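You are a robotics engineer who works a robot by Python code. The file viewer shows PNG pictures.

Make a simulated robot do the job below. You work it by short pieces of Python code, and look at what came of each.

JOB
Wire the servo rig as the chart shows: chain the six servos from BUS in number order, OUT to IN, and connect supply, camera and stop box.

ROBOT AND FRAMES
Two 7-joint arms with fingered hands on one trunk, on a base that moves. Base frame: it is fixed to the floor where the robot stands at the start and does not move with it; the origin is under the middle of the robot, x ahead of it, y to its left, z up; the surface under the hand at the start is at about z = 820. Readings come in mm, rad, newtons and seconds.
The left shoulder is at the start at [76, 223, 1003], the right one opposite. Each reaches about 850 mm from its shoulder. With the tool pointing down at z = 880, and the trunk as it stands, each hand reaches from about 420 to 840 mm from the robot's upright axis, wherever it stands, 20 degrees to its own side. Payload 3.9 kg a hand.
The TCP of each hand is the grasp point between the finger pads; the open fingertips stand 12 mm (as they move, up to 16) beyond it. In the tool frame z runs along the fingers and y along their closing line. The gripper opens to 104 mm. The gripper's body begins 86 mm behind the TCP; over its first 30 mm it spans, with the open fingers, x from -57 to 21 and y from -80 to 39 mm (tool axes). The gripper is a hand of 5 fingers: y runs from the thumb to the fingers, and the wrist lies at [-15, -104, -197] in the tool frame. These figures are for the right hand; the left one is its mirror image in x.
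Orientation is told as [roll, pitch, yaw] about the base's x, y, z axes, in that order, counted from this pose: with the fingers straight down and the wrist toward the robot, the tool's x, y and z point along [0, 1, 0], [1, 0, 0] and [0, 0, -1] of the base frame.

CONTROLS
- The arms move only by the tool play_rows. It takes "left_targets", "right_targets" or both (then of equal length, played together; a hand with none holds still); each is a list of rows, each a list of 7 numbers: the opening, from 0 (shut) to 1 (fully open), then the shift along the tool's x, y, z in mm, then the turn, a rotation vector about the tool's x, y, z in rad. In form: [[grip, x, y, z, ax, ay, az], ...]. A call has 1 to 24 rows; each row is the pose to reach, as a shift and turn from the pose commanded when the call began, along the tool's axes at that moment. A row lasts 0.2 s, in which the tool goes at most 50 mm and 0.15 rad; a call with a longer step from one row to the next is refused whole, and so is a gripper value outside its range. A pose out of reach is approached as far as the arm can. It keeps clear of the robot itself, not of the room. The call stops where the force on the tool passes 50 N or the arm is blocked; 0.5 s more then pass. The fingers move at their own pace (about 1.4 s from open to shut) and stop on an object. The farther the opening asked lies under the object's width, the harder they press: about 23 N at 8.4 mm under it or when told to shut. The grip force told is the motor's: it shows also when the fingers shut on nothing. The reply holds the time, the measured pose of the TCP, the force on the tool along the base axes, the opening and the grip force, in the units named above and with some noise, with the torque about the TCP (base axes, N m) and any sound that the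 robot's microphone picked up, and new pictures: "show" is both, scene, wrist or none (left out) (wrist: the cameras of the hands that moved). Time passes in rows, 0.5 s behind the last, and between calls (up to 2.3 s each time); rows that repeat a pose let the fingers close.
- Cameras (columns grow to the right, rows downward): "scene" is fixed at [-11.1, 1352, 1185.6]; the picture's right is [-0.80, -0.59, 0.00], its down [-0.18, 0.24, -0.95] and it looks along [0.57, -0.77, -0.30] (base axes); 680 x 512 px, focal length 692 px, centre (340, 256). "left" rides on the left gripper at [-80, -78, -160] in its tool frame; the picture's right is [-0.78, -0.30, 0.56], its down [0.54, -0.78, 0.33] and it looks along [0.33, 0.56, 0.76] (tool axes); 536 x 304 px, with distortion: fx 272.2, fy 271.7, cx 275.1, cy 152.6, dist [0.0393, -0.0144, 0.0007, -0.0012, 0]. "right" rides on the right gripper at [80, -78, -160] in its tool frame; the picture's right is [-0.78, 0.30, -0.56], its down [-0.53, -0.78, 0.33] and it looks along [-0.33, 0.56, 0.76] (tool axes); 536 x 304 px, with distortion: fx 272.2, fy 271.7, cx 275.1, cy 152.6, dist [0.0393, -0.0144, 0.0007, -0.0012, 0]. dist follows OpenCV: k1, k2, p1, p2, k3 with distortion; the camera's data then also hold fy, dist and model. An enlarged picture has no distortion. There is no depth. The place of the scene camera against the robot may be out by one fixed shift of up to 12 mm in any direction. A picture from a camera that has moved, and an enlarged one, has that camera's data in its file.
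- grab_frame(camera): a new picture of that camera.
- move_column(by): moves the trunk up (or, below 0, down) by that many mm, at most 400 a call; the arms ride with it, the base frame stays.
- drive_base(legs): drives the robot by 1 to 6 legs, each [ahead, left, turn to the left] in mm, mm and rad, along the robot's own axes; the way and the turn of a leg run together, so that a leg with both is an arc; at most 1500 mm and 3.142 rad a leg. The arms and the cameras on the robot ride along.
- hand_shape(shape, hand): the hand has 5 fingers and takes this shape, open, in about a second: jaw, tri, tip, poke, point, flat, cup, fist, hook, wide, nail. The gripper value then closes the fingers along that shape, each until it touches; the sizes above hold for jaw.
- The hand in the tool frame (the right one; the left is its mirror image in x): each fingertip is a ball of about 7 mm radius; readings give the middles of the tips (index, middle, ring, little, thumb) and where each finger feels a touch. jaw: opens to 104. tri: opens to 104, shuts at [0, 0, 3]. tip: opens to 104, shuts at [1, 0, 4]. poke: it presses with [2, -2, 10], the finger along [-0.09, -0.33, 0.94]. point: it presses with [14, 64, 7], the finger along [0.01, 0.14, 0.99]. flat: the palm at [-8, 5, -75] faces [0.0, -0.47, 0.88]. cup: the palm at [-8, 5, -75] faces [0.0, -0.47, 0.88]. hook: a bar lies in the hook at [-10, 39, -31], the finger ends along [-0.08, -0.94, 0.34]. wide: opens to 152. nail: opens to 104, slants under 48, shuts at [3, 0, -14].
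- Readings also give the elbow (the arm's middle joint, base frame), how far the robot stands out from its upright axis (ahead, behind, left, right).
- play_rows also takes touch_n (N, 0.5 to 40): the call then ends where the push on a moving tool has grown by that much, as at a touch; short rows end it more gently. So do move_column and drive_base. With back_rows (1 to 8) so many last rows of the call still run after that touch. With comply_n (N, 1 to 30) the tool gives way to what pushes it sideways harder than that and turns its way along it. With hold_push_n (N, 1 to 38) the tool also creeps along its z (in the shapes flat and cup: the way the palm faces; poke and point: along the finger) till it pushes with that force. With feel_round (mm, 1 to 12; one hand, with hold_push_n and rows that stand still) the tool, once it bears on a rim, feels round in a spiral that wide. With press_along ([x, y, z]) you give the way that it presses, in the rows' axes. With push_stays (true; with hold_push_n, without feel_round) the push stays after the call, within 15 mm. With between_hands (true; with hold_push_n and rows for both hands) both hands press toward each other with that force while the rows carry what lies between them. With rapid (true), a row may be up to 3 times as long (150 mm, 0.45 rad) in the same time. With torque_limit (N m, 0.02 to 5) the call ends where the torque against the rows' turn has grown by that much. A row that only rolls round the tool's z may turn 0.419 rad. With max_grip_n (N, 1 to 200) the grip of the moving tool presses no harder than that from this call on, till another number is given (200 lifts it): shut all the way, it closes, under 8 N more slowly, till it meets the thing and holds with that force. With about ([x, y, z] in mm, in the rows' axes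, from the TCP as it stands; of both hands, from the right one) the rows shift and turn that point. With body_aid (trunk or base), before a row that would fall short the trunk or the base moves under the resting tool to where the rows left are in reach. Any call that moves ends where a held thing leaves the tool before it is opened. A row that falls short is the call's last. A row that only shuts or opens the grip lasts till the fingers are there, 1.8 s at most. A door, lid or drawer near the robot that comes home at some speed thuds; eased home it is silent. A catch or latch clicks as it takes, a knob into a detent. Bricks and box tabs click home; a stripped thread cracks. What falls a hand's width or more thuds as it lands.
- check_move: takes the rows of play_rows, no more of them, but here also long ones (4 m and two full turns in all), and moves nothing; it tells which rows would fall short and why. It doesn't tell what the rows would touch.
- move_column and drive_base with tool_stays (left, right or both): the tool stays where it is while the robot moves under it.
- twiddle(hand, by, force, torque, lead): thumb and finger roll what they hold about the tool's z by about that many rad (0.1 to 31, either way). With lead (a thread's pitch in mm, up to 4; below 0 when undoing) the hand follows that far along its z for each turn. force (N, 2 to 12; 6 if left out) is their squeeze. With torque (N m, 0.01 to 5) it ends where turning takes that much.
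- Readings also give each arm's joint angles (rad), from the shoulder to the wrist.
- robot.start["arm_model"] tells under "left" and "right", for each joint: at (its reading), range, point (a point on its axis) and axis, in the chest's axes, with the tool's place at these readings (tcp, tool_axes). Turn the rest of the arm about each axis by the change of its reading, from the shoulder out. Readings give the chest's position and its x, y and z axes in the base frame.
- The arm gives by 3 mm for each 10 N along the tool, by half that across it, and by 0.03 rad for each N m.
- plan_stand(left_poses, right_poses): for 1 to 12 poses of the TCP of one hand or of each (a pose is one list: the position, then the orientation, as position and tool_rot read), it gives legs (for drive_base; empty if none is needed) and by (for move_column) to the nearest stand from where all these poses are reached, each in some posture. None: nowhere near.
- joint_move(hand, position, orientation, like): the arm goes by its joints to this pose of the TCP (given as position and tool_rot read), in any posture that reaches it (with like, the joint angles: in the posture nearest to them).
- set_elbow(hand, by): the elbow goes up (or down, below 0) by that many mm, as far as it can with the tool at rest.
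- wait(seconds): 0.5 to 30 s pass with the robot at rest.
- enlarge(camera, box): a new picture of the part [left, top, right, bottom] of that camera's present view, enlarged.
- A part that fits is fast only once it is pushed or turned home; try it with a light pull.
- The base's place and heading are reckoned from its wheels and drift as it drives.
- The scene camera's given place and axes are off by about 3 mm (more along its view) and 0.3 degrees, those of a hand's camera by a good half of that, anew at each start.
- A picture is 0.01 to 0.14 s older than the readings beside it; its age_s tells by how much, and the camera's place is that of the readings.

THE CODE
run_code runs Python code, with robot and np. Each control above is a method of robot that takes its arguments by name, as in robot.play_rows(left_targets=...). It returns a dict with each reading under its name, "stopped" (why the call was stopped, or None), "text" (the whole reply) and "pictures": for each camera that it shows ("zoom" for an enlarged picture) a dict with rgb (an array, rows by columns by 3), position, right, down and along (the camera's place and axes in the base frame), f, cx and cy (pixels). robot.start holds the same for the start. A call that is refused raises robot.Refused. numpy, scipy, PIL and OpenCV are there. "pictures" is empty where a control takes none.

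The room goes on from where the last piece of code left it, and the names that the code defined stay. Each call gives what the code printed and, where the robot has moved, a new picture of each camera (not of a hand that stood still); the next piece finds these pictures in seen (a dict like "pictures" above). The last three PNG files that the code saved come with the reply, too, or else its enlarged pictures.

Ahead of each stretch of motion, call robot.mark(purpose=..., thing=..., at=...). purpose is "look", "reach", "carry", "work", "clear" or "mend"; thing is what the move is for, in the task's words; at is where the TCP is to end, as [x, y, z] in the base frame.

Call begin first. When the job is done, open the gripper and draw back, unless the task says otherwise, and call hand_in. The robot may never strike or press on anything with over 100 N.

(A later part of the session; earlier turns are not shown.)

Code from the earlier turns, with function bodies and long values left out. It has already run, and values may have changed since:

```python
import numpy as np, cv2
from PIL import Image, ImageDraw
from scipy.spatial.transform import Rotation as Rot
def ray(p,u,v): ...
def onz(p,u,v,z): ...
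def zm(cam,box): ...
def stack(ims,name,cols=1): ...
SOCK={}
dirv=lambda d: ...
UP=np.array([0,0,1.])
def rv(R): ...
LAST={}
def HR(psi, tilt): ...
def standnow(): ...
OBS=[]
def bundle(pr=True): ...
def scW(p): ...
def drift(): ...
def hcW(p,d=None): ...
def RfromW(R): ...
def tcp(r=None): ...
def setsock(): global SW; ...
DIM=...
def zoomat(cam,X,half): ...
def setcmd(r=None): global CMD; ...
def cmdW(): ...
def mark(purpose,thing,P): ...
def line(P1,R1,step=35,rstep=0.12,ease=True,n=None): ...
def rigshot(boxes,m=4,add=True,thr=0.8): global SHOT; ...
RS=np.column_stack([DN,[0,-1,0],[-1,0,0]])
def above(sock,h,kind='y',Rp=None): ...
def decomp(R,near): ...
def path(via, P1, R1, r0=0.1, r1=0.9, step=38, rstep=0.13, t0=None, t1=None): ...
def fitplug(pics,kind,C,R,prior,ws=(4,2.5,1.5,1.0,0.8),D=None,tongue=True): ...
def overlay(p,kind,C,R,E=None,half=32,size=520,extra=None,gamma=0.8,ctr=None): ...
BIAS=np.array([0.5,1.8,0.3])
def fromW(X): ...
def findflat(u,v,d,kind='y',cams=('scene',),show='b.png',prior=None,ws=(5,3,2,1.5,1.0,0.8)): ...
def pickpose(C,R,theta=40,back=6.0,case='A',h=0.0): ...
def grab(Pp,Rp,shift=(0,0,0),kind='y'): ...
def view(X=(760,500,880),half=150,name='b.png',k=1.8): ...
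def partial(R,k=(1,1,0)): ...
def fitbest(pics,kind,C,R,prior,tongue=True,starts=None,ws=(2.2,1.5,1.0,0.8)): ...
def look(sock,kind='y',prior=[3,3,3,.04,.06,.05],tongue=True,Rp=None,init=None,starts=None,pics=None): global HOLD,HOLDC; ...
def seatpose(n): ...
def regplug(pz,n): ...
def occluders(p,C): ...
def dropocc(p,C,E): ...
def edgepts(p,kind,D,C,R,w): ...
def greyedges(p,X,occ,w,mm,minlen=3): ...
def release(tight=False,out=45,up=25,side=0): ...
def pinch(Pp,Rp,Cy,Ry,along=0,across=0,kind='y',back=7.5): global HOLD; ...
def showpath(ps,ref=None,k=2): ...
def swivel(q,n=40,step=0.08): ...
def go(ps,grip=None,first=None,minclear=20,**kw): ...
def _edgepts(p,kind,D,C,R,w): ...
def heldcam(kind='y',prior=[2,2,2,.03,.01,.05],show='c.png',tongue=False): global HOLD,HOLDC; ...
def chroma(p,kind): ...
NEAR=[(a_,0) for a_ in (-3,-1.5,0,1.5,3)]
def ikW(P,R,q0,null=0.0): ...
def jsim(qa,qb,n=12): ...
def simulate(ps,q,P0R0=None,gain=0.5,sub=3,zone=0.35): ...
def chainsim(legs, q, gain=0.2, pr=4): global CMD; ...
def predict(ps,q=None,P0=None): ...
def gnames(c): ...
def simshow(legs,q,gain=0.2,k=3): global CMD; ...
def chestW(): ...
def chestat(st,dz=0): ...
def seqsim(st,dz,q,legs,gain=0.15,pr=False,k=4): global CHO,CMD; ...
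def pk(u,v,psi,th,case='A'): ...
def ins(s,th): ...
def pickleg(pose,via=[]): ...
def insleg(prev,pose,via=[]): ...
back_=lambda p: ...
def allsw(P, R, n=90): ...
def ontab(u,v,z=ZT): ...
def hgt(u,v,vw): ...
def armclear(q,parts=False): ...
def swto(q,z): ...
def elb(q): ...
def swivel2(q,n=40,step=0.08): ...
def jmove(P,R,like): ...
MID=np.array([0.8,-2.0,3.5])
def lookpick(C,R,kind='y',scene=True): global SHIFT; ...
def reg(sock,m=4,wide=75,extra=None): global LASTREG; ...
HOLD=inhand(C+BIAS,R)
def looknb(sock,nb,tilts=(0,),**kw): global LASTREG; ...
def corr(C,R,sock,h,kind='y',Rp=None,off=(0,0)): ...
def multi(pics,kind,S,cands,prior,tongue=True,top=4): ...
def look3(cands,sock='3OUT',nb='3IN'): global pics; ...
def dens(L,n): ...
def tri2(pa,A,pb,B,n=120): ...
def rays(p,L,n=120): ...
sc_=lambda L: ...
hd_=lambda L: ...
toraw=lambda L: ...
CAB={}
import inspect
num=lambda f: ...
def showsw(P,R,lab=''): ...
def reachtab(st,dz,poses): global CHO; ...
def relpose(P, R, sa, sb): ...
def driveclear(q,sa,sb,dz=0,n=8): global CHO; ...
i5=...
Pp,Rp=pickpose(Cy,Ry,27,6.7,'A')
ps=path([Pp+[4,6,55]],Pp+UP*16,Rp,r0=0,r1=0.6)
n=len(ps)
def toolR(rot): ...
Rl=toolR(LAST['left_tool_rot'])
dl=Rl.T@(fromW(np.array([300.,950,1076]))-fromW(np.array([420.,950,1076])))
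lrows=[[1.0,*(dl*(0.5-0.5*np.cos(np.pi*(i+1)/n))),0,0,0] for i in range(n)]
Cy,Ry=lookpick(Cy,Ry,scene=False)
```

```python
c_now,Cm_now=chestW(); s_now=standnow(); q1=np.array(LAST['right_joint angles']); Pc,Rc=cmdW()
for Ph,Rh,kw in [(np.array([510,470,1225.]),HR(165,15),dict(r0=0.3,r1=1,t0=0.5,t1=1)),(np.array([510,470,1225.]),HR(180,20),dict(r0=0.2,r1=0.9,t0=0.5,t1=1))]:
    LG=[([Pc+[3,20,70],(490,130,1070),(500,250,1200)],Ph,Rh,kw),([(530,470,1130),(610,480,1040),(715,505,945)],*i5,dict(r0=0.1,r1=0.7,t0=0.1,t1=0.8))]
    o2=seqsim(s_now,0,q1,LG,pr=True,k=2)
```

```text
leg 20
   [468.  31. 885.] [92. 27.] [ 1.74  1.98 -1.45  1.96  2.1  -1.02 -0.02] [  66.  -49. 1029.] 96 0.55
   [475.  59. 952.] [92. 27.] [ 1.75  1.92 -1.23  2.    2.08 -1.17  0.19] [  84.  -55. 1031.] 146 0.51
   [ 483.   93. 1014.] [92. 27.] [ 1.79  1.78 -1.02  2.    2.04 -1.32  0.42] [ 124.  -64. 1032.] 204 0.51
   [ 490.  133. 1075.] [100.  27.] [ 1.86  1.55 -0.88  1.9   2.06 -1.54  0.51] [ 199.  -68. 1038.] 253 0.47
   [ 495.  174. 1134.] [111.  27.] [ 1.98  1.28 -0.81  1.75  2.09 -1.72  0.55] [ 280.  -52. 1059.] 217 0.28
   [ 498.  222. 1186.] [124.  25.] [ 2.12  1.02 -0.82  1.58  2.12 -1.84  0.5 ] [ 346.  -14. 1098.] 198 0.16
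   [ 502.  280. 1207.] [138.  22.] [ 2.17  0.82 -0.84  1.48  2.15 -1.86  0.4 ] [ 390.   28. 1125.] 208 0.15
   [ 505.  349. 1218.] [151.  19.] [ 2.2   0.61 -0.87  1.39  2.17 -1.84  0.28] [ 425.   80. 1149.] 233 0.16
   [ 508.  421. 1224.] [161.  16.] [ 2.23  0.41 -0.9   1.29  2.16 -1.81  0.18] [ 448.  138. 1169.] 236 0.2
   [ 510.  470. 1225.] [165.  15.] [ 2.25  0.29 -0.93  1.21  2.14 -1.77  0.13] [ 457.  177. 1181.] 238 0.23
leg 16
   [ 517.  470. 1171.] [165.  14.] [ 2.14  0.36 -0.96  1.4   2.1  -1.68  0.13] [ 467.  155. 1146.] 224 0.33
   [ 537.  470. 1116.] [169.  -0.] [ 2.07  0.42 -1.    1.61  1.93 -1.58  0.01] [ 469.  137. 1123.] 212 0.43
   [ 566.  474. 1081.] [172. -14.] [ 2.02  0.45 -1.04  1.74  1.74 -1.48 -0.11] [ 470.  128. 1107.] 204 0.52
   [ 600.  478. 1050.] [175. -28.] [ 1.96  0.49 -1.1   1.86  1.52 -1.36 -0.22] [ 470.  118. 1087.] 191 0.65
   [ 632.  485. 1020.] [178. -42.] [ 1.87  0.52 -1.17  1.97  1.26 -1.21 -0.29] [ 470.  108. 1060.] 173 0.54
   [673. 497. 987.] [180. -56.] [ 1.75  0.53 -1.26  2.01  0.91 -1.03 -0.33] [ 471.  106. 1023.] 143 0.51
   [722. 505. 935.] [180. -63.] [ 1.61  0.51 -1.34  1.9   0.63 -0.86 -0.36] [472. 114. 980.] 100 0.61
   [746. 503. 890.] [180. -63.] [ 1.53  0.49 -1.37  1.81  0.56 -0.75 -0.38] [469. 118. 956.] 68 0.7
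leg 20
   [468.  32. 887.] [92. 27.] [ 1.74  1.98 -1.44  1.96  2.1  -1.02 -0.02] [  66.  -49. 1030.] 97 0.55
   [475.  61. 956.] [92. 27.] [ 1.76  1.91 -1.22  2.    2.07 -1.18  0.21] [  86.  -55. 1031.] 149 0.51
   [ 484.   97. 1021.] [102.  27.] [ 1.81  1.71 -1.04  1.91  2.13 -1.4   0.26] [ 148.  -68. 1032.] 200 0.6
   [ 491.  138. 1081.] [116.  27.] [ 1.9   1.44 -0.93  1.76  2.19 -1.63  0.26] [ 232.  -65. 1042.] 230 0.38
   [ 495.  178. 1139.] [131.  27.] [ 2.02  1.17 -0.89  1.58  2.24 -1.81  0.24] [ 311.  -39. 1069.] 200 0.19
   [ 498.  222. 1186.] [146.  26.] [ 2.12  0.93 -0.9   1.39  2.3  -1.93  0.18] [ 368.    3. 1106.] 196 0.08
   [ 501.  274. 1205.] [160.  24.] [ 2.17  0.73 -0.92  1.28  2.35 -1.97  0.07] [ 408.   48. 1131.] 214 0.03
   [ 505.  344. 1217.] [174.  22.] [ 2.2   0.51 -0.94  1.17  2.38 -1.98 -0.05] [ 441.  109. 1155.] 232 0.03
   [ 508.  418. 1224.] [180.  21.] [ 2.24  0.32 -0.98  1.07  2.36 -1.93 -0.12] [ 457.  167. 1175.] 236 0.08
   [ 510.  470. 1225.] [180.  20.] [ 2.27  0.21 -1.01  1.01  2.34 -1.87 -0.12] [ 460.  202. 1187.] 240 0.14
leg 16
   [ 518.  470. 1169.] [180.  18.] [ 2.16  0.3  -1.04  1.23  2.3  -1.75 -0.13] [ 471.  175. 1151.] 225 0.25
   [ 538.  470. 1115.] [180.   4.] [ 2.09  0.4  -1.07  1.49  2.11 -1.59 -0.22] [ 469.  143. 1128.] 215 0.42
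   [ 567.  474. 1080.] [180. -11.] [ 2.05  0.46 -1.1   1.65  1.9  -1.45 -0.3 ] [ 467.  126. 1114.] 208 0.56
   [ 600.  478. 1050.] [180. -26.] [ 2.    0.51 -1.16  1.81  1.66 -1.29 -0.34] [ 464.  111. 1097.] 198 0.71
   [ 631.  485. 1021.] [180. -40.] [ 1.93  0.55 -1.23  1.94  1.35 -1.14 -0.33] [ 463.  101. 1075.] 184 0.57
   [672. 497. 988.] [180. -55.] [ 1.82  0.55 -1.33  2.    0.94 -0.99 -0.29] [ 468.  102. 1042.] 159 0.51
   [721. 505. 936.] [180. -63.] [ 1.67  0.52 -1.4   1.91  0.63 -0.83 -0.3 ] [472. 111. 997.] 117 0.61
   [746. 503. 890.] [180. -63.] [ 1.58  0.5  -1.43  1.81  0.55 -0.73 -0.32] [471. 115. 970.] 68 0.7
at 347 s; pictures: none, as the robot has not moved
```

```python
Ph,Rh=np.array([515,460,1225.]),HR(160,8)
ps=path([Pc+[3,20,70],(492,120,1070),(505,230,1200)],Ph,Rh,r0=0.3,r1=1,t0=0.4,t1=0.9,step=32)
mark('carry','yellow cable 5 OUT to 6 IN',SOCK['5OUT']+[-6,0,20])
r=go(ps)
```

```text
rows 22 arm clearance 80 joint margin 0.09 lowest elbow 1028 end q [ 2.25  0.32 -0.88  1.3   2.01 -1.79  0.18] [ 454.  168. 1181.]
t 352.8 stop: None | W [ 516.42  459.21 1226.8 ] err [ 1.42 -0.79  1.8 ] [-0.09  0.42 -0.11] F [-0.91  0.13  0.5 ] w 12.0 g 10.2 q [2.293, 0.356, -0.967, 1.3, 2.077, -1.744, 0.154] elb [ 450.  154. 1190.]
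    right_touch : [[1.0, 8.4, 4.2], None, None, None, [1.2, -7.6, 2.7]]
    right joints allow a turn about the tool's z of : [1.92, -1.047]
    stops so far : 2
at 353 s; pictures: scene, right
```

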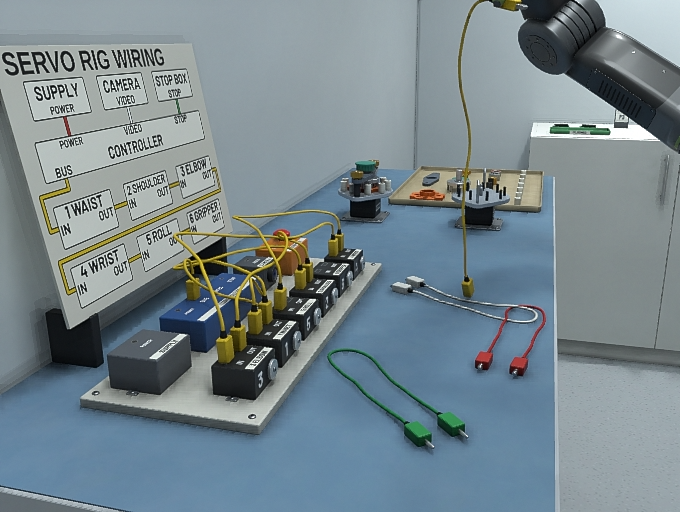

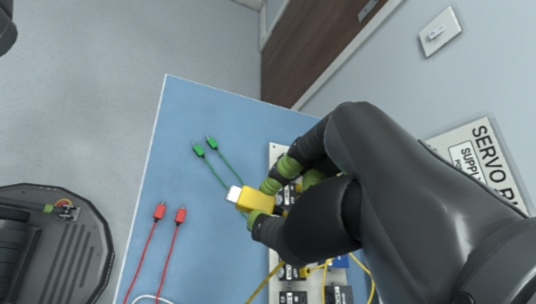

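```python
zz=scW(zm('scene',[410,235,530,325])); Image.fromarray(zz['rgb']).save('a.png')
z2=scW(zm('scene',[400,0,580,135])); Image.fromarray(z2['rgb']).save('b.png')
S_=scW(seen['scene'])
for z in (830,850,870,890): print(z,onz(S_,467,288,z))
old=HOLD; heldcam('y',show='c.png'); print(old[0],HOLD[0],np.degrees(rv(old[1].T@HOLD[1])))
```

```text
830 [549.92 293.81 830.  ]
850 [544.64 349.39 850.  ]
870 [539.36 404.97 870.  ]
890 [534.08 460.55 890.  ]
held (hand cam) [ 5.02 -2.89  7.27] [179.73 -26.89  -0.47] [67, 0] (0.06, 0.88)
[ 5.38 -2.95  8.46] [ 5.02 -2.89  7.27] [ 0.06 -0.08 -0.72]
at 353 s; pictures: a.png, b.png, c.png
```

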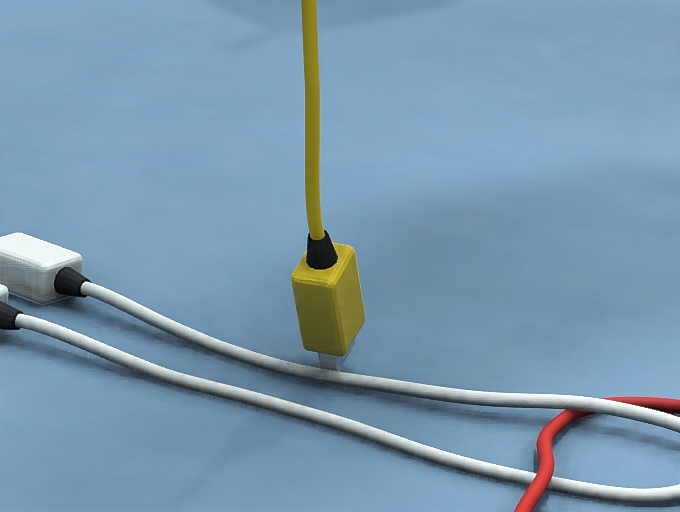

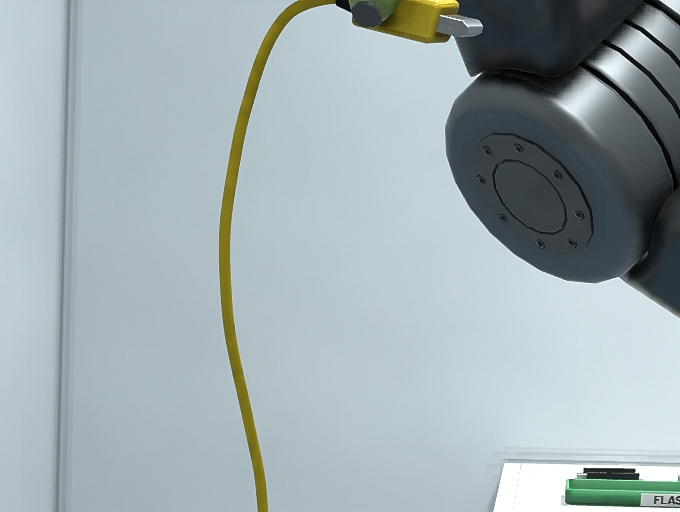

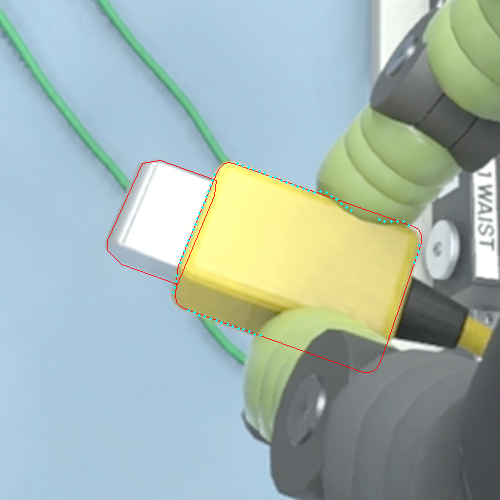

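```python
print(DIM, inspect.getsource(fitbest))
ims=[]
for i in range(3):
    zz=scW(zm('scene',[427,258,507,318])); ims.append(Image.fromarray(zz['rgb']))
stack(ims,'a.png',cols=3)
for z in (840,855,870,885):
    C_=onz(S_,468,288,z); R_=np.array([[0,0,-1.],dirv(70),np.cross([0,0,-1.],dirv(70))]).T
    C1,R1,inf=fitplug([zz],'y',C_,R_,[30,30,30,.3,.3,.3],ws=(4,3,2,1.2,.8),tongue=False); print(z,C1,R1[:,0],R1[:,1],inf['n'],inf['med'])
overlay(zz,'y',C1,R1,half=35,size=600).save('b.png')
```

```text
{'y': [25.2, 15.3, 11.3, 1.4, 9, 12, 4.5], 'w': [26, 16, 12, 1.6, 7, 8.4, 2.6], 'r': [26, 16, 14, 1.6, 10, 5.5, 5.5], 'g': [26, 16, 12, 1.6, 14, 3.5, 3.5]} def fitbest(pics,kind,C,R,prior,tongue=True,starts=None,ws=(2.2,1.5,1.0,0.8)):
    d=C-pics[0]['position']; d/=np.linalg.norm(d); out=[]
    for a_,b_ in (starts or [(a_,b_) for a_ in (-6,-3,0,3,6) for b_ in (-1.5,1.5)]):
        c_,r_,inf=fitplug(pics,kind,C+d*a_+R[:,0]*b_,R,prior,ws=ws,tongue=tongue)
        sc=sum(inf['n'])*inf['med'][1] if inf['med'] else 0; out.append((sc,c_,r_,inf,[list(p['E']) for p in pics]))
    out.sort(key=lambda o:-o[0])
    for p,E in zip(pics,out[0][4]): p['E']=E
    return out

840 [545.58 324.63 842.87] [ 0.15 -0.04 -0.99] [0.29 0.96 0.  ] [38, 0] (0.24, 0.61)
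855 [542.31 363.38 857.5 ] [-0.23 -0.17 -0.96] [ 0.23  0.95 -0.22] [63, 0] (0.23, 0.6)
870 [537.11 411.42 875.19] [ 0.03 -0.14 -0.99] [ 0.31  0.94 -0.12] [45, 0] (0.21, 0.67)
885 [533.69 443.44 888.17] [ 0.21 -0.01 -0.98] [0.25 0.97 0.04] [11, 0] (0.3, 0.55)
at 353 s; pictures: b.png
```

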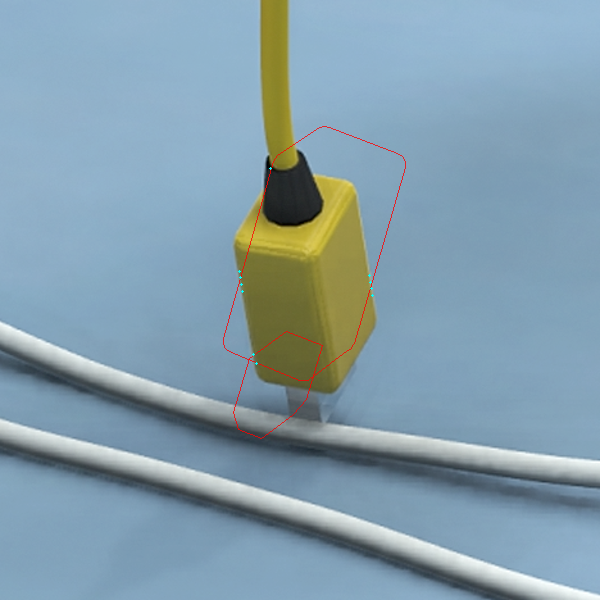

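```python
Ph2,Rh2=np.array([515,455,1282.]),HR(160,0)
ps=line(Ph2,Rh2,n=8)
mark('carry','yellow cable 5 OUT to 6 IN',SOCK['5OUT']+[-6,0,20])
r=go(ps)
ims=[]
for i in range(2):
    zz=scW(zm('scene',[390,230,550,350])); ims.append(Image.fromarray(zz['rgb']))
stack(ims,'a.png',cols=2)
```

```text
rows 8 arm clearance 244 joint margin 0.17 lowest elbow 1195 end q [ 2.45  0.28 -0.97  1.11  2.02 -1.83  0.03] [ 424.  184. 1235.]
t 354.9 stop: None | W [ 515.37  454.37 1280.7 ] err [ 0.37 -0.63 -1.3 ] [0.47 0.13 0.23] F [ 0.63 -0.02 -0.1 ] w 12.1 g 10.3 q [2.457, 0.29, -0.99, 1.117, 2.037, -1.819, 0.028] elb [ 424.  181. 1234.]
    right_touch : [[1.1, 7.9, 4.1], None, None, None, [0.9, -7.7, 3.1]]
    right joints allow a turn about the tool's z of : [1.745, -0.698]
    stops so far : 2
at 355 s; pictures: scene, right, a.png
```

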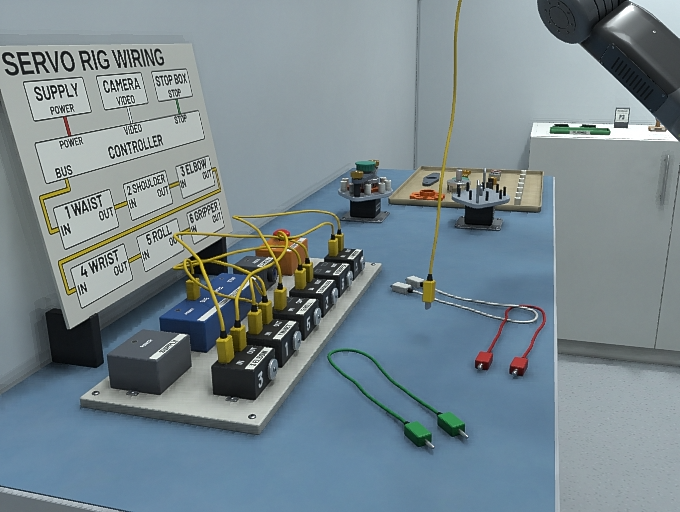

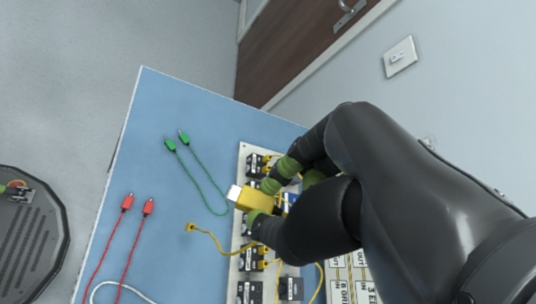

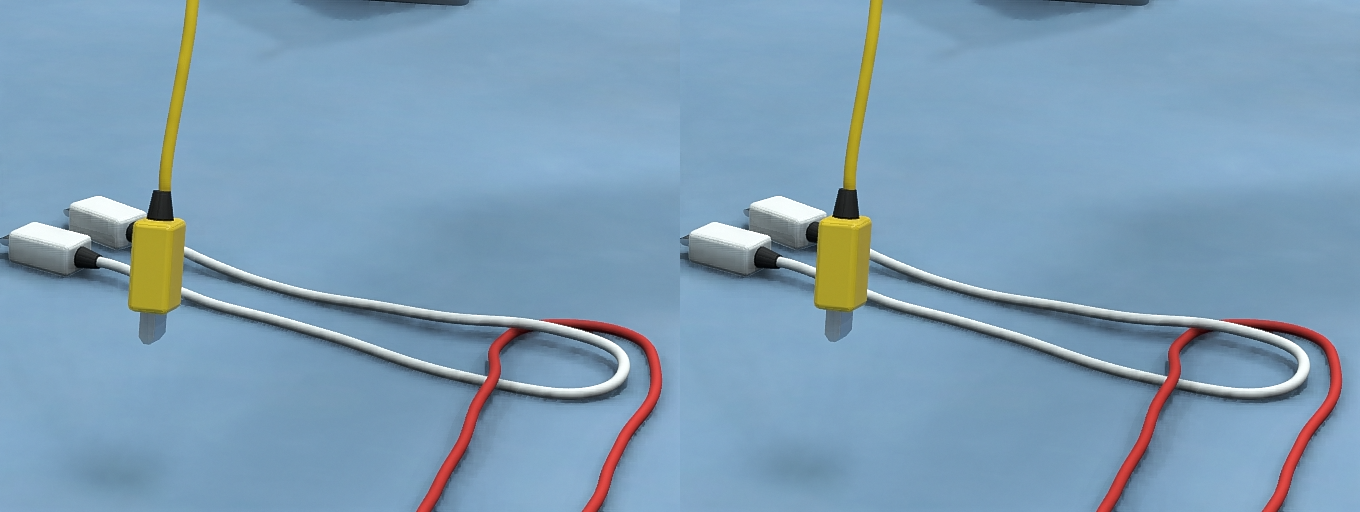

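```python
def blob(p,box,col='y'):
    l,t,r_,b=box; im=p['rgb'][t:b,l:r_].astype(int)
    m={'y':(im[...,0]>110)&(im[...,1]>100)&(im[...,2]<0.55*im[...,1]),'r':(im[...,0]>1.7*im[...,1])&(im[...,0]>90),'g':(im[...,1]>1.6*im[...,0])&(im[...,1]>1.2*im[...,2])}[col]
    dt=cv2.distanceTransform(m.astype(np.uint8),cv2.DIST_L2,5); k_=dt>0.7*dt.max(); ys,xs=np.nonzero(k_); return xs.mean()+l+.5,ys.mean()+t+.5
def tri(pa,a,pb,b):
    ra,rb=ray(pa,*a),ray(pb,*b); A_=np.c_[ra,-rb]; s_=np.linalg.lstsq(A_,pb['position']-pa['position'],rcond=None)[0]; Xa,Xb=pa['position']+s_[0]*ra,pb['position']+s_[1]*rb; return (Xa+Xb)/2,np.linalg.norm(Xa-Xb)
for i in range(3):
    pa=scW(zm('scene',[390,240,490,315])); pb=hcW(zm('right',[150,195,240,246]))
    print(tri(pa,blob(pa,[0,0,680,512]),pb,blob(pb,[0,0,400,304])))
stack([Image.fromarray(pa['rgb']),Image.fromarray(pb['rgb'])],'a.png',cols=2)
```

```text
(array([566.28, 458.32, 889.08]), np.float64(0.556894312611308))
(array([566.89, 457.53, 889.89]), np.float64(2.660810689350333))
(array([566.21, 457.3 , 890.  ]), np.float64(2.295136299675155))
at 358 s; pictures: a.png
```

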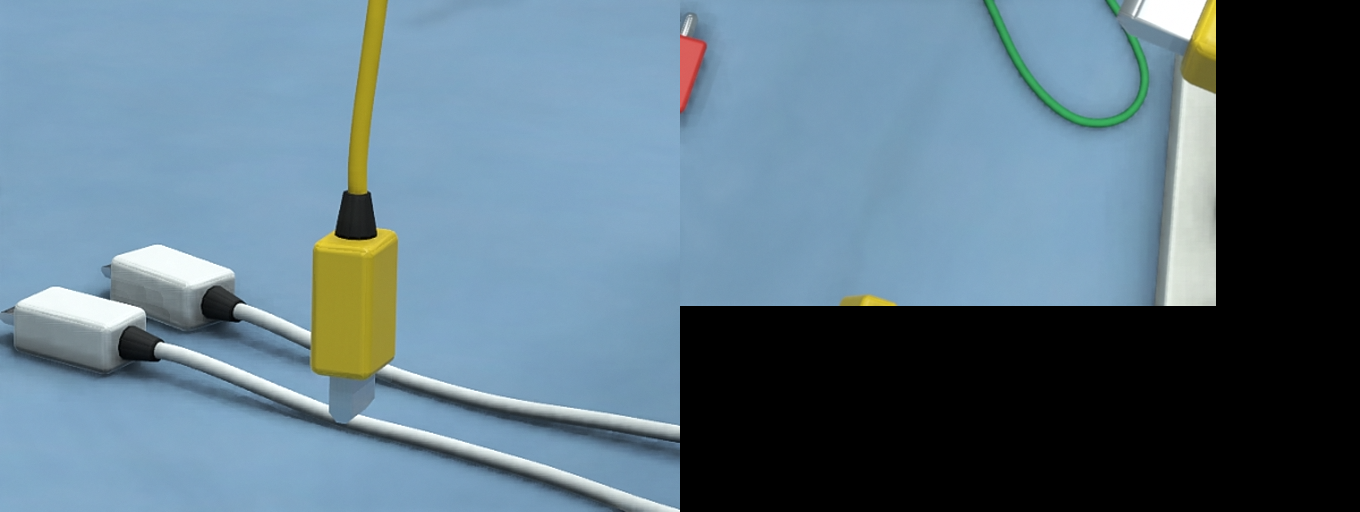

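```python
for i in range(3):
    pa=scW(zm('scene',[390,240,490,315])); pb=hcW(zm('right',[130,205,250,273]))
    print(tri(pa,blob(pa,[0,0,680,512]),pb,blob(pb,[0,0,330,304])))
stack([Image.fromarray(pa['rgb']),Image.fromarray(pb['rgb'])],'a.png',cols=2)
```

```text
(array([563.76, 446.23, 887.22]), np.float64(0.8162861106655241))
(array([563.75, 446.29, 887.22]), np.float64(0.8268627355158009))
(array([563.76, 446.32, 887.23]), np.float64(0.7941810358947095))
at 359 s; pictures: a.png
```

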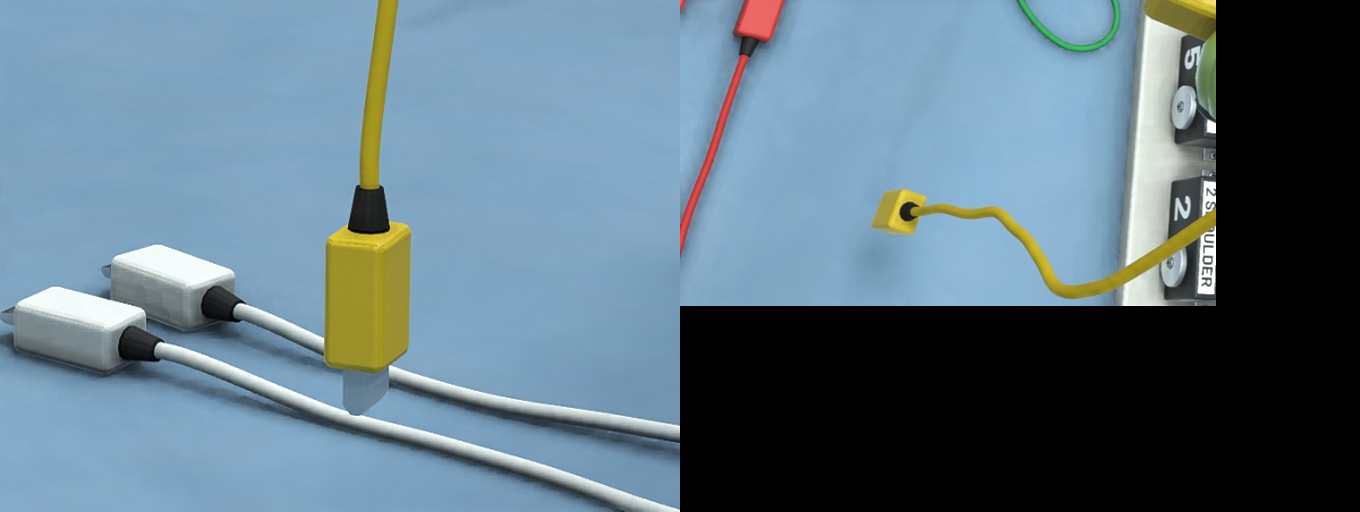

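```python
Ph3,Rh3=np.array([640,430,1070.]),HR(172,-30)
ps=path([(510,455,1245),(528,452,1232),(570,446,1205),(612,436,1140)],Ph3,Rh3,r0=0.3,r1=1,t0=0.3,t1=1,step=22)
r=go(ps)
zz=scW(zm('scene',[330,230,530,380])); Image.fromarray(zz['rgb']).save('a.png')
```

```text
rows 13 arm clearance 192 joint margin 0.22 lowest elbow 1095 end q [ 1.99  0.59 -1.11  1.78  1.57 -1.35 -0.35] [ 454.   88. 1095.]
t 362.3 stop: None | W [ 641.31  428.99 1071.6 ] err [ 1.31 -1.01  1.6 ] [-0.29 -0.04  0.03] F [ 0.48 -0.71  0.  ] w 12.1 g 10.6 q [1.993, 0.588, -1.11, 1.777, 1.567, -1.351, -0.354] elb [ 456.   87. 1095.]
    right_touch : [[1.3, 7.5, 4.0], None, None, None, [1.5, -8.2, 2.9]]
    right joints allow a turn about the tool's z of : [3.491, -2.618]
    stops so far : 2
at 363 s; pictures: scene, right, a.png
```

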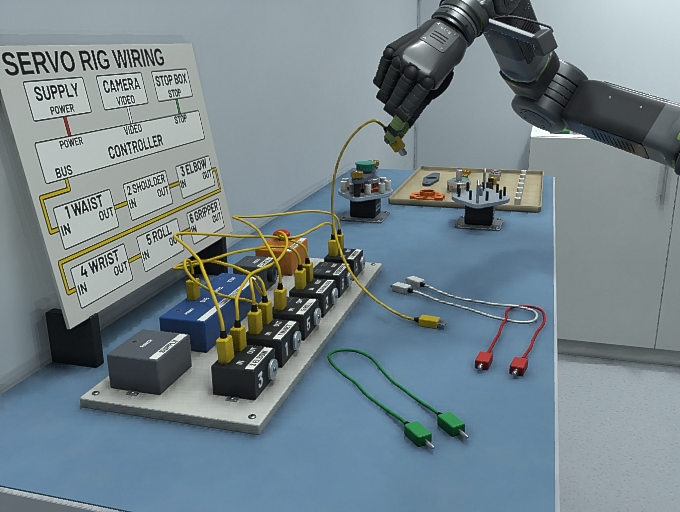

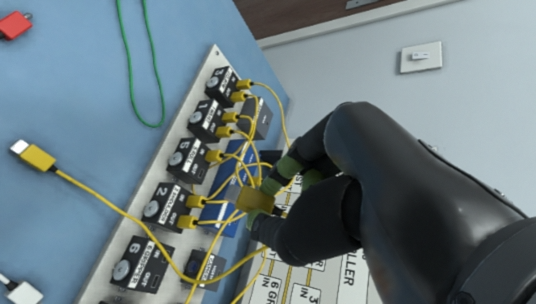

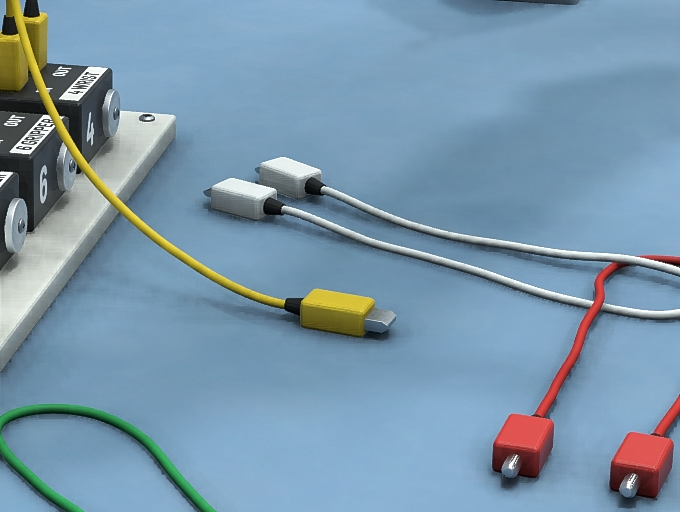

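```python
M=rigshot([[150,55,300,140],[130,125,280,210],[90,215,240,300]],m=8)
print([(m_[0],m_[4][:2].round(1)) for m_ in M])
BO=bundle(pr=False); setsock(); setcmd(); print(drift(),SOCK['5OUT'],SOCK['6IN'])
M=rigshot([[150,55,300,140],[130,125,280,210],[90,215,240,300]],m=8,add=False)
heldcam('y',show='c.png')
print(RS, NEAR, BIAS, MID)
```

```text
19 matches; mean offset [5.84 2.7  0.  ]
[('t3IN', array([6.1, 3.2])), ('t3OUT', array([6. , 3.2])), ('t1IN', array([5.7, 3.1])), ('t1OUT', array([5.6, 3. ])), ('sSUP', array([7.3, 3.8])), ('tSUP', array([7.1, 3.6])), ('l3', array([6. , 3.3])), ('l1', array([5.6, 3.2])), ('t5IN', array([5.6, 2.6])), ('s5OUT', array([5.6, 2.6])), ('t5OUT', array([5.5, 2.5])), ('t2IN', array([5.2, 2.3])), ('tPWR', array([6.9, 2.9])), ('tBUS', array([6.8, 2.5])), ('l5', array([5.5, 2.6])), ('s6OUT', array([4.9, 1.9])), ('t6OUT', array([4.8, 1.8])), ('tCAM', array([6.2, 1.4])), ('l6', array([4.8, 1.9]))]
[-4.61 -4.61 -0.  ] [754.73 505.34 866.18] [754.63 383.9  866.18]
19 matches; mean offset [2.25 1.15 0.  ]
held (hand cam) [ 7.2  -1.64  7.36] [179.57 -26.9   -0.32] [43, 0] (0.07, 0.81)
[[-0.  0. -1.]
 [-0. -1.  0.]
 [-1.  0.  0.]] [(-3, 0), (-1.5, 0), (0, 0), (1.5, 0), (3, 0)] [0.5 1.8 0.3] [ 0.8 -2.   3.5]
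at 363 s; pictures: c.png
```

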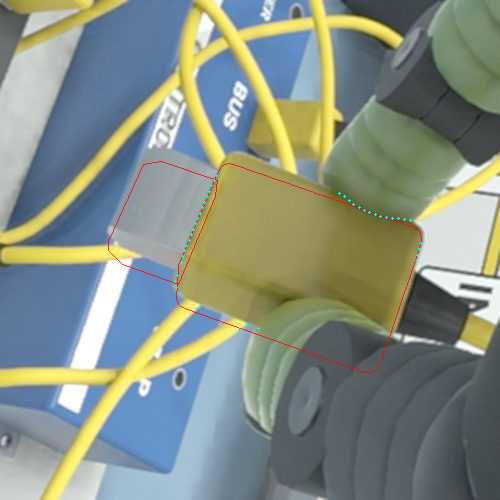

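```python
OBS3=[o for o in OBS if o[0]==3]; OBS[:]=[o for o in OBS if o[0]!=3]
BO=bundle(pr=False); setsock(); setcmd(); print(drift(),SOCK['5OUT'],SOCK['6IN'],SOCK['PWR'])
M=rigshot([[150,55,300,140],[130,125,280,210],[90,215,240,300]],m=8,add=False)
HOLD=old
P,Rt=tcp(); C,R=P-BIAS+Rt@HOLD[0],Rt@HOLD[1]
pics=[zoomat('right',C+R[:,0]*5,32),zoomat('scene',C,35)]
C1,R1,inf=fitplug(pics[1:],'y',C,R,[6,6,6,.03,.3,.05],ws=(6,4,3,2,1.2,.8)); print(C1-C,np.degrees(rv(R.T@R1)),inf['n'],inf['med'])
stack([overlay(pics[0],'y',C,R,half=30,size=560,gamma=0.6),overlay(pics[1],'y',C1,R1,half=30,size=560,gamma=0.6)],'a.png',cols=2)
```

```text
[-5.9  -5.07 -0.  ] [751.64 502.84 867.7 ] [751.59 382.27 867.7 ] [861.74 584.06 873.38]
19 matches; mean offset [2.9  1.99 0.  ]
[-2.66  3.02 -0.06] [ 1.39 -4.84  2.89] [54, 24] (0.05, 0.95)
at 363 s; pictures: a.png
```

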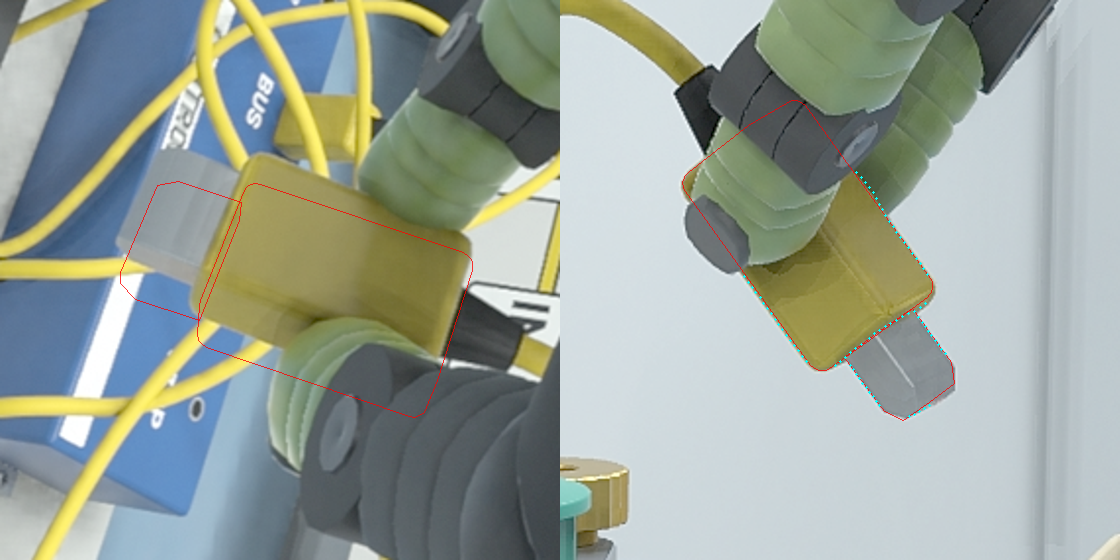

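```python
HOLD=(HOLD[0]+[0,2.0,-1.0],HOLD[1]@Rot.from_rotvec([0,np.radians(-4.8),0]).as_matrix())
heldcam('y',prior=[2,2,2,.02,.01,.04],show='c.png',tongue=True)
P1,R1=above('5OUT',14); print(P1,decomp(R1,80))
ps=path([(660,465,1000),(690,495,940),(718,502,915)],P1,R1,r0=0.0,r1=0.6,t0=0,t1=0.65,step=25)
o,cl,mg=predict(ps); print(len(ps),cl,mg,o[-1])
for k_,v_ in CAB.items(): print(k_,np.round(v_[::max(1,len(v_)//12)]).tolist())
```

```text
held (hand cam) [ 7.6  -1.36  6.64] [179.76 -21.91  -0.38] [58, 36] (0.09, 0.86)
[748.32 504.16 912.83] (np.float64(179.61847143399007), np.float64(-68.09119342365003), array([-0.  ,  0.  ,  0.01]))
10 80.12156791567926 0.39974376668889455 (array([ 1.56,  0.51, -1.39,  1.84,  0.45, -0.75, -0.3 ]), array([469.24, 113.33, 965.74]))
C4 [[757.0, 642.0, 921.0, 4.0], [761.0, 612.0, 928.0, 3.0], [765.0, 560.0, 924.0, 1.0], [756.0, 538.0, 932.0, 3.0], [748.0, 519.0, 945.0, 0.0], [761.0, 486.0, 955.0, 1.0], [776.0, 463.0, 938.0, 0.0], [767.0, 427.0, 928.0, 0.0], [764.0, 394.0, 925.0, 0.0], [762.0, 365.0, 924.0, 0.0], [759.0, 341.0, 924.0, 0.0], [754.0, 322.0, 921.0, 0.0], [753.0, 311.0, 902.0, 4.0]]
C3 [[771.0, 668.0, 940.0, 1.0], [789.0, 648.0, 951.0, 0.0], [808.0, 622.0, 956.0, 1.0], [831.0, 601.0, 961.0, 0.0], [856.0, 583.0, 966.0, 0.0], [870.0, 552.0, 965.0, 1.0], [856.0, 528.0, 958.0, 1.0], [838.0, 512.0, 953.0, 1.0], [819.0, 494.0, 948.0, 1.0], [801.0, 474.0, 943.0, 1.0], [784.0, 453.0, 936.0, 0.0], [767.0, 440.0, 928.0, 1.0], [753.0, 434.0, 916.0, 0.0]]
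C2 [[752.0, 578.0, 903.0, 1.0], [767.0, 575.0, 926.0, 0.0], [793.0, 562.0, 932.0, 1.0], [819.0, 544.0, 932.0, 0.0], [844.0, 521.0, 927.0, 0.0], [877.0, 503.0, 920.0, 0.0], [895.0, 527.0, 922.0, 1.0], [863.0, 535.0, 926.0, 1.0], [836.0, 519.0, 930.0, 1.0], [810.0, 502.0, 933.0, 0.0], [784.0, 484.0, 933.0, 0.0], [759.0, 467.0, 925.0, 1.0], [751.0, 459.0, 904.0, 1.0]]
at 363 s; pictures: c.png
```

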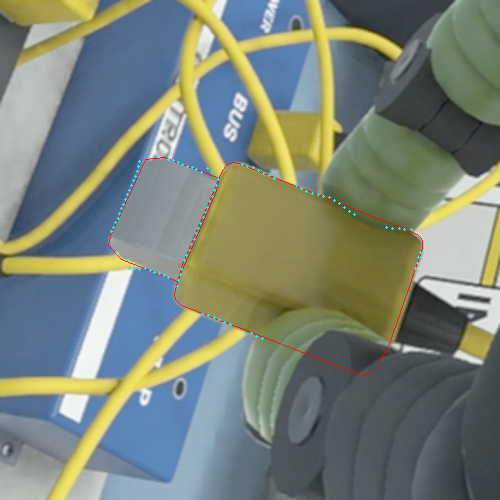

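```python
ps=path([(655,460,1005),(680,490,950)],np.array([702,500,926.]),R1,r0=0.0,r1=0.8,t0=0,t1=0.9,step=25)
r=go(ps)
view((720,440,900),150,'a.png')
```

```text
rows 8 arm clearance 87 joint margin 0.4 lowest elbow 967 end q [ 1.56  0.55 -1.37  2.03  0.42 -0.88 -0.25] [462. 100. 967.]
t 364.6 stop: None | W [703.55 500.12 925.  ] err [ 1.55  0.12 -1.  ] [-0.01 -0.26  0.04] F [-0.12  1.11  0.  ] w 13.6 g 10.2 q [1.552, 0.552, -1.367, 2.025, 0.41, -0.874, -0.246] elb [463. 102. 965.]
    right_touch : [[1.2, 6.8, 2.7], None, None, None, [1.4, -9.3, 3.1]]
    right joints allow a turn about the tool's z of : [2.094, -2.967]
    stops so far : 2
at 365 s; pictures: scene, right, a.png
```

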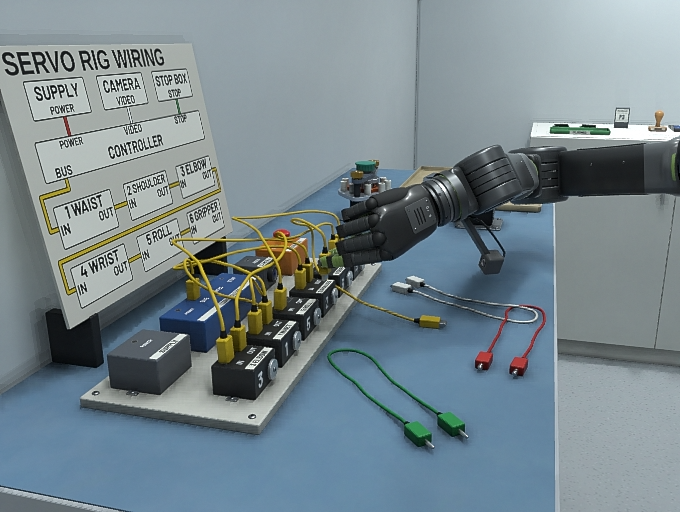

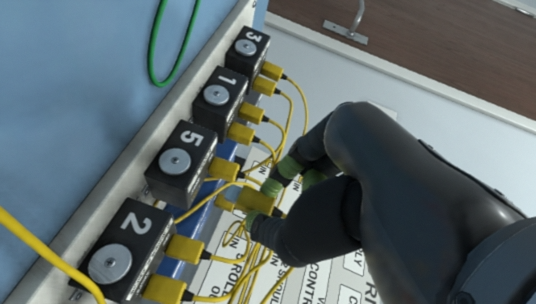

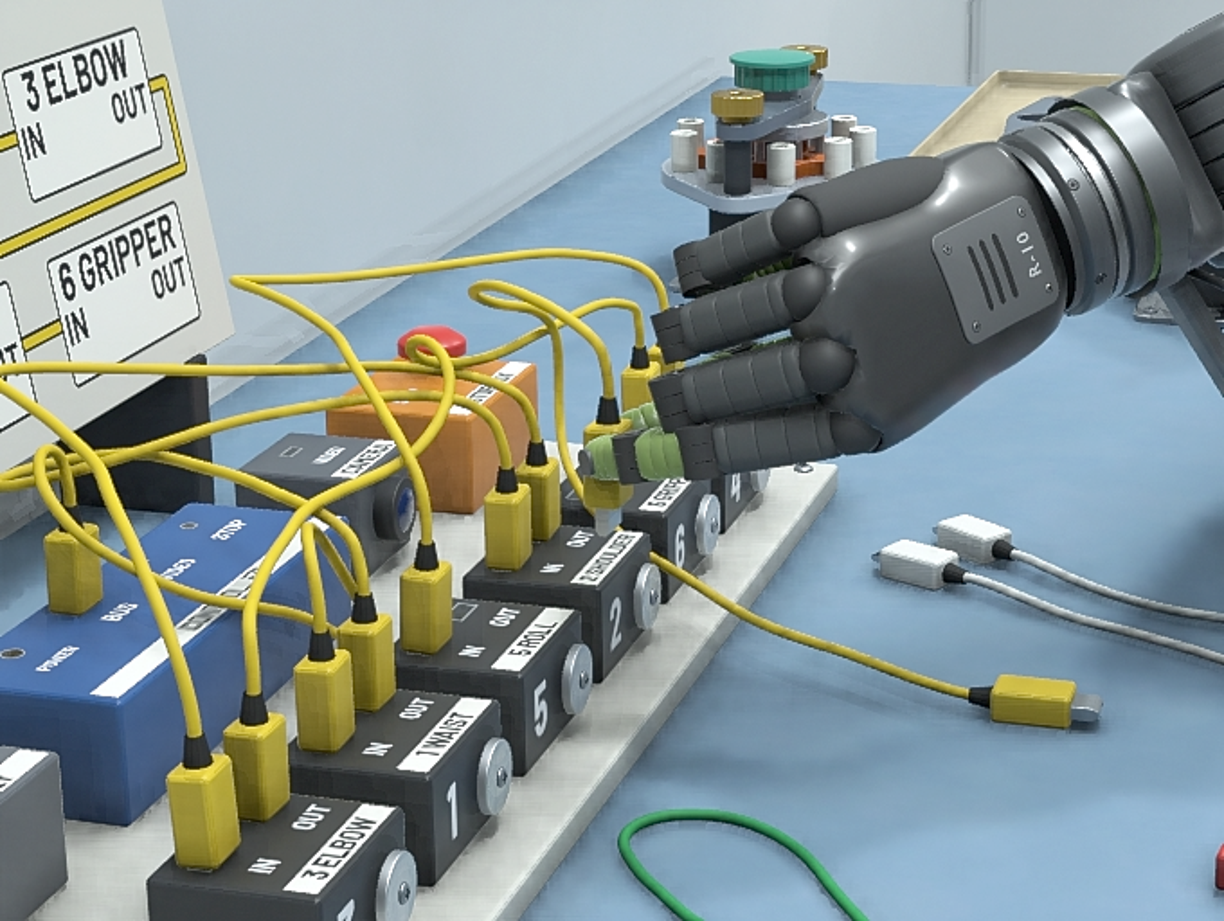

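```python
P1,R1=above('5OUT',14)
ps=path([(725,502,917)],P1+[0,-1,0],R1,r0=0,r1=0.8,step=14)
r=go(ps)
C,R,pics,inf=looknb('5OUT','5IN',prior=[3,3,3,.02,.05,.05])
```

```text
rows 4 arm clearance 81 joint margin 0.53 lowest elbow 964 end q [ 1.56  0.51 -1.39  1.85  0.45 -0.75 -0.3 ] [468. 113. 966.]
t 366.0 stop: None | W [746.75 503.7  913.7 ] err [-1.57  0.53  0.87] [-0.01 -0.15  0.04] F [-0.29 -0.21  0.2 ] w 13.7 g 9.9 q [1.578, 0.513, -1.401, 1.854, 0.442, -0.747, -0.288] elb [471. 115. 969.]
    right_touch : [[0.4, 6.9, 2.9], None, None, None, [1.9, -8.7, 2.9]]
    right joints allow a turn about the tool's z of : [1.745, -2.967]
    stops so far : 2
neighbour seen at offset [-0.57  2.82 -0.51] [75, 0] (0.27, 0.56)
  score 108 tip [-2.02 -4.71 17.23] turn [-1.66  0.68 -0.82] [64, 40, 24, 16] (0.17, 0.75)
  score 101 tip [-2.15 -4.75 17.16] turn [-1.36 -0.35 -1.23] [62, 38, 24, 15] (0.15, 0.73)
  score 97 tip [-2.05 -4.93 17.17] turn [-0.73  0.32 -0.83] [62, 40, 24, 16] (0.2, 0.68)
held [ 5.65 -6.22  5.11] [178.3  -22.41   1.43]
at 366 s; pictures: scene, right, c.png, a.png
```

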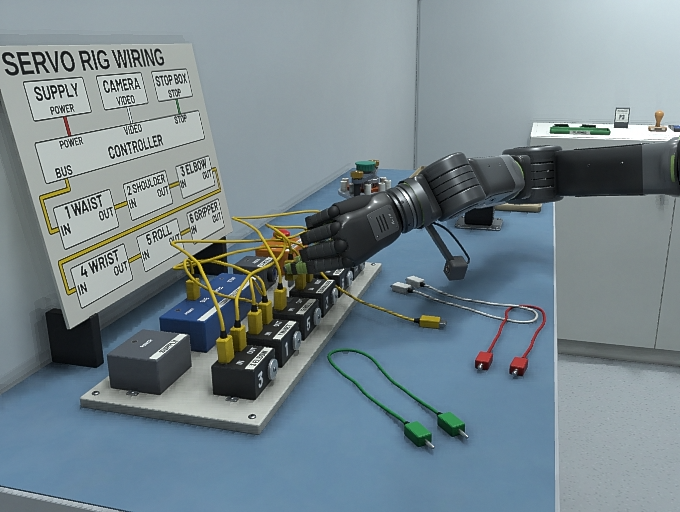

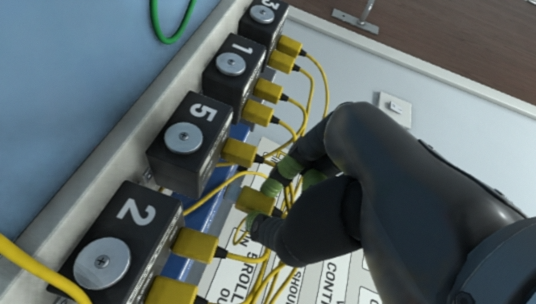

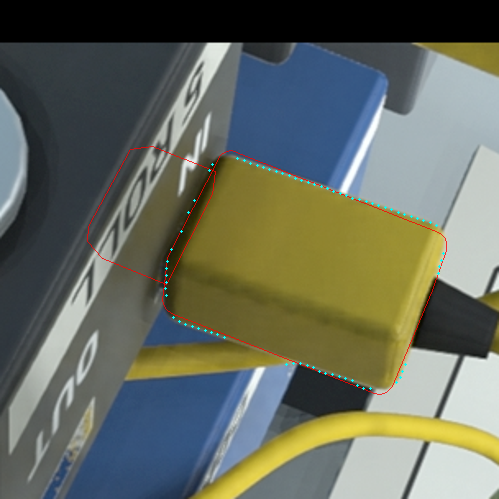

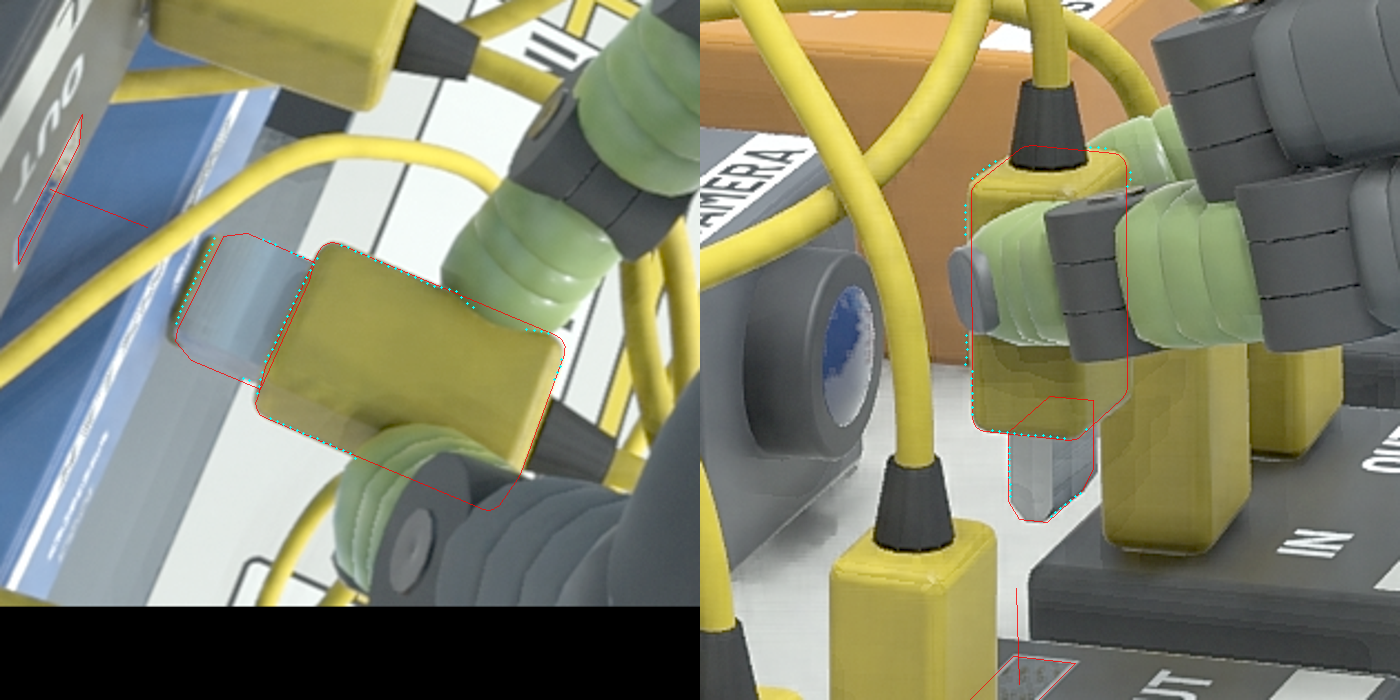

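```python
r=go(line(*corr(C,R,'5OUT',3,Rp=partial(R,(.8,.9,.4))),n=5))
C,R,pics,inf=looknb('5OUT','5IN',prior=[3,3,3,.02,.05,.05],starts=NEAR)
```

```text
rows 5 arm clearance 73 joint margin 0.66 lowest elbow 965 end q [ 1.57  0.49 -1.42  1.83  0.44 -0.76 -0.29] [473. 120. 965.]
t 367.3 stop: None | W [749.19 507.7  899.5 ] err [ 0.07 -1.38  0.14] [ 0.01 -0.03 -0.19] F [ 0.32 -0.01  0.2 ] w 13.6 g 10.5 q [1.564, 0.485, -1.415, 1.826, 0.428, -0.761, -0.291] elb [473. 118. 966.]
    right_touch : [[1.2, 7.5, 3.1], None, None, None, [0.0, -8.2, 3.2]]
    right joints allow a turn about the tool's z of : [1.745, -2.793]
    stops so far : 2
neighbour seen at offset [ 0.78  2.81 -1.74] [64, 0] (0.3, 0.52)
  score 98 tip [ 1.35 -1.42  3.85] turn [ 0.91 -0.05  0.3 ] [51, 23, 35, 11] (0.15, 0.82)
  score 97 tip [ 1.38 -1.44  3.77] turn [ 1.18 -0.29 -0.23] [51, 23, 35, 11] (0.11, 0.81)
  score 96 tip [ 1.25 -1.48  3.89] turn [ 1.1  -0.22  0.27] [51, 25, 35, 11] (0.14, 0.79)
held [ 4.48 -5.77  6.06] [179.42 -22.29   0.07]
at 367 s; pictures: scene, right, c.png, a.png
```

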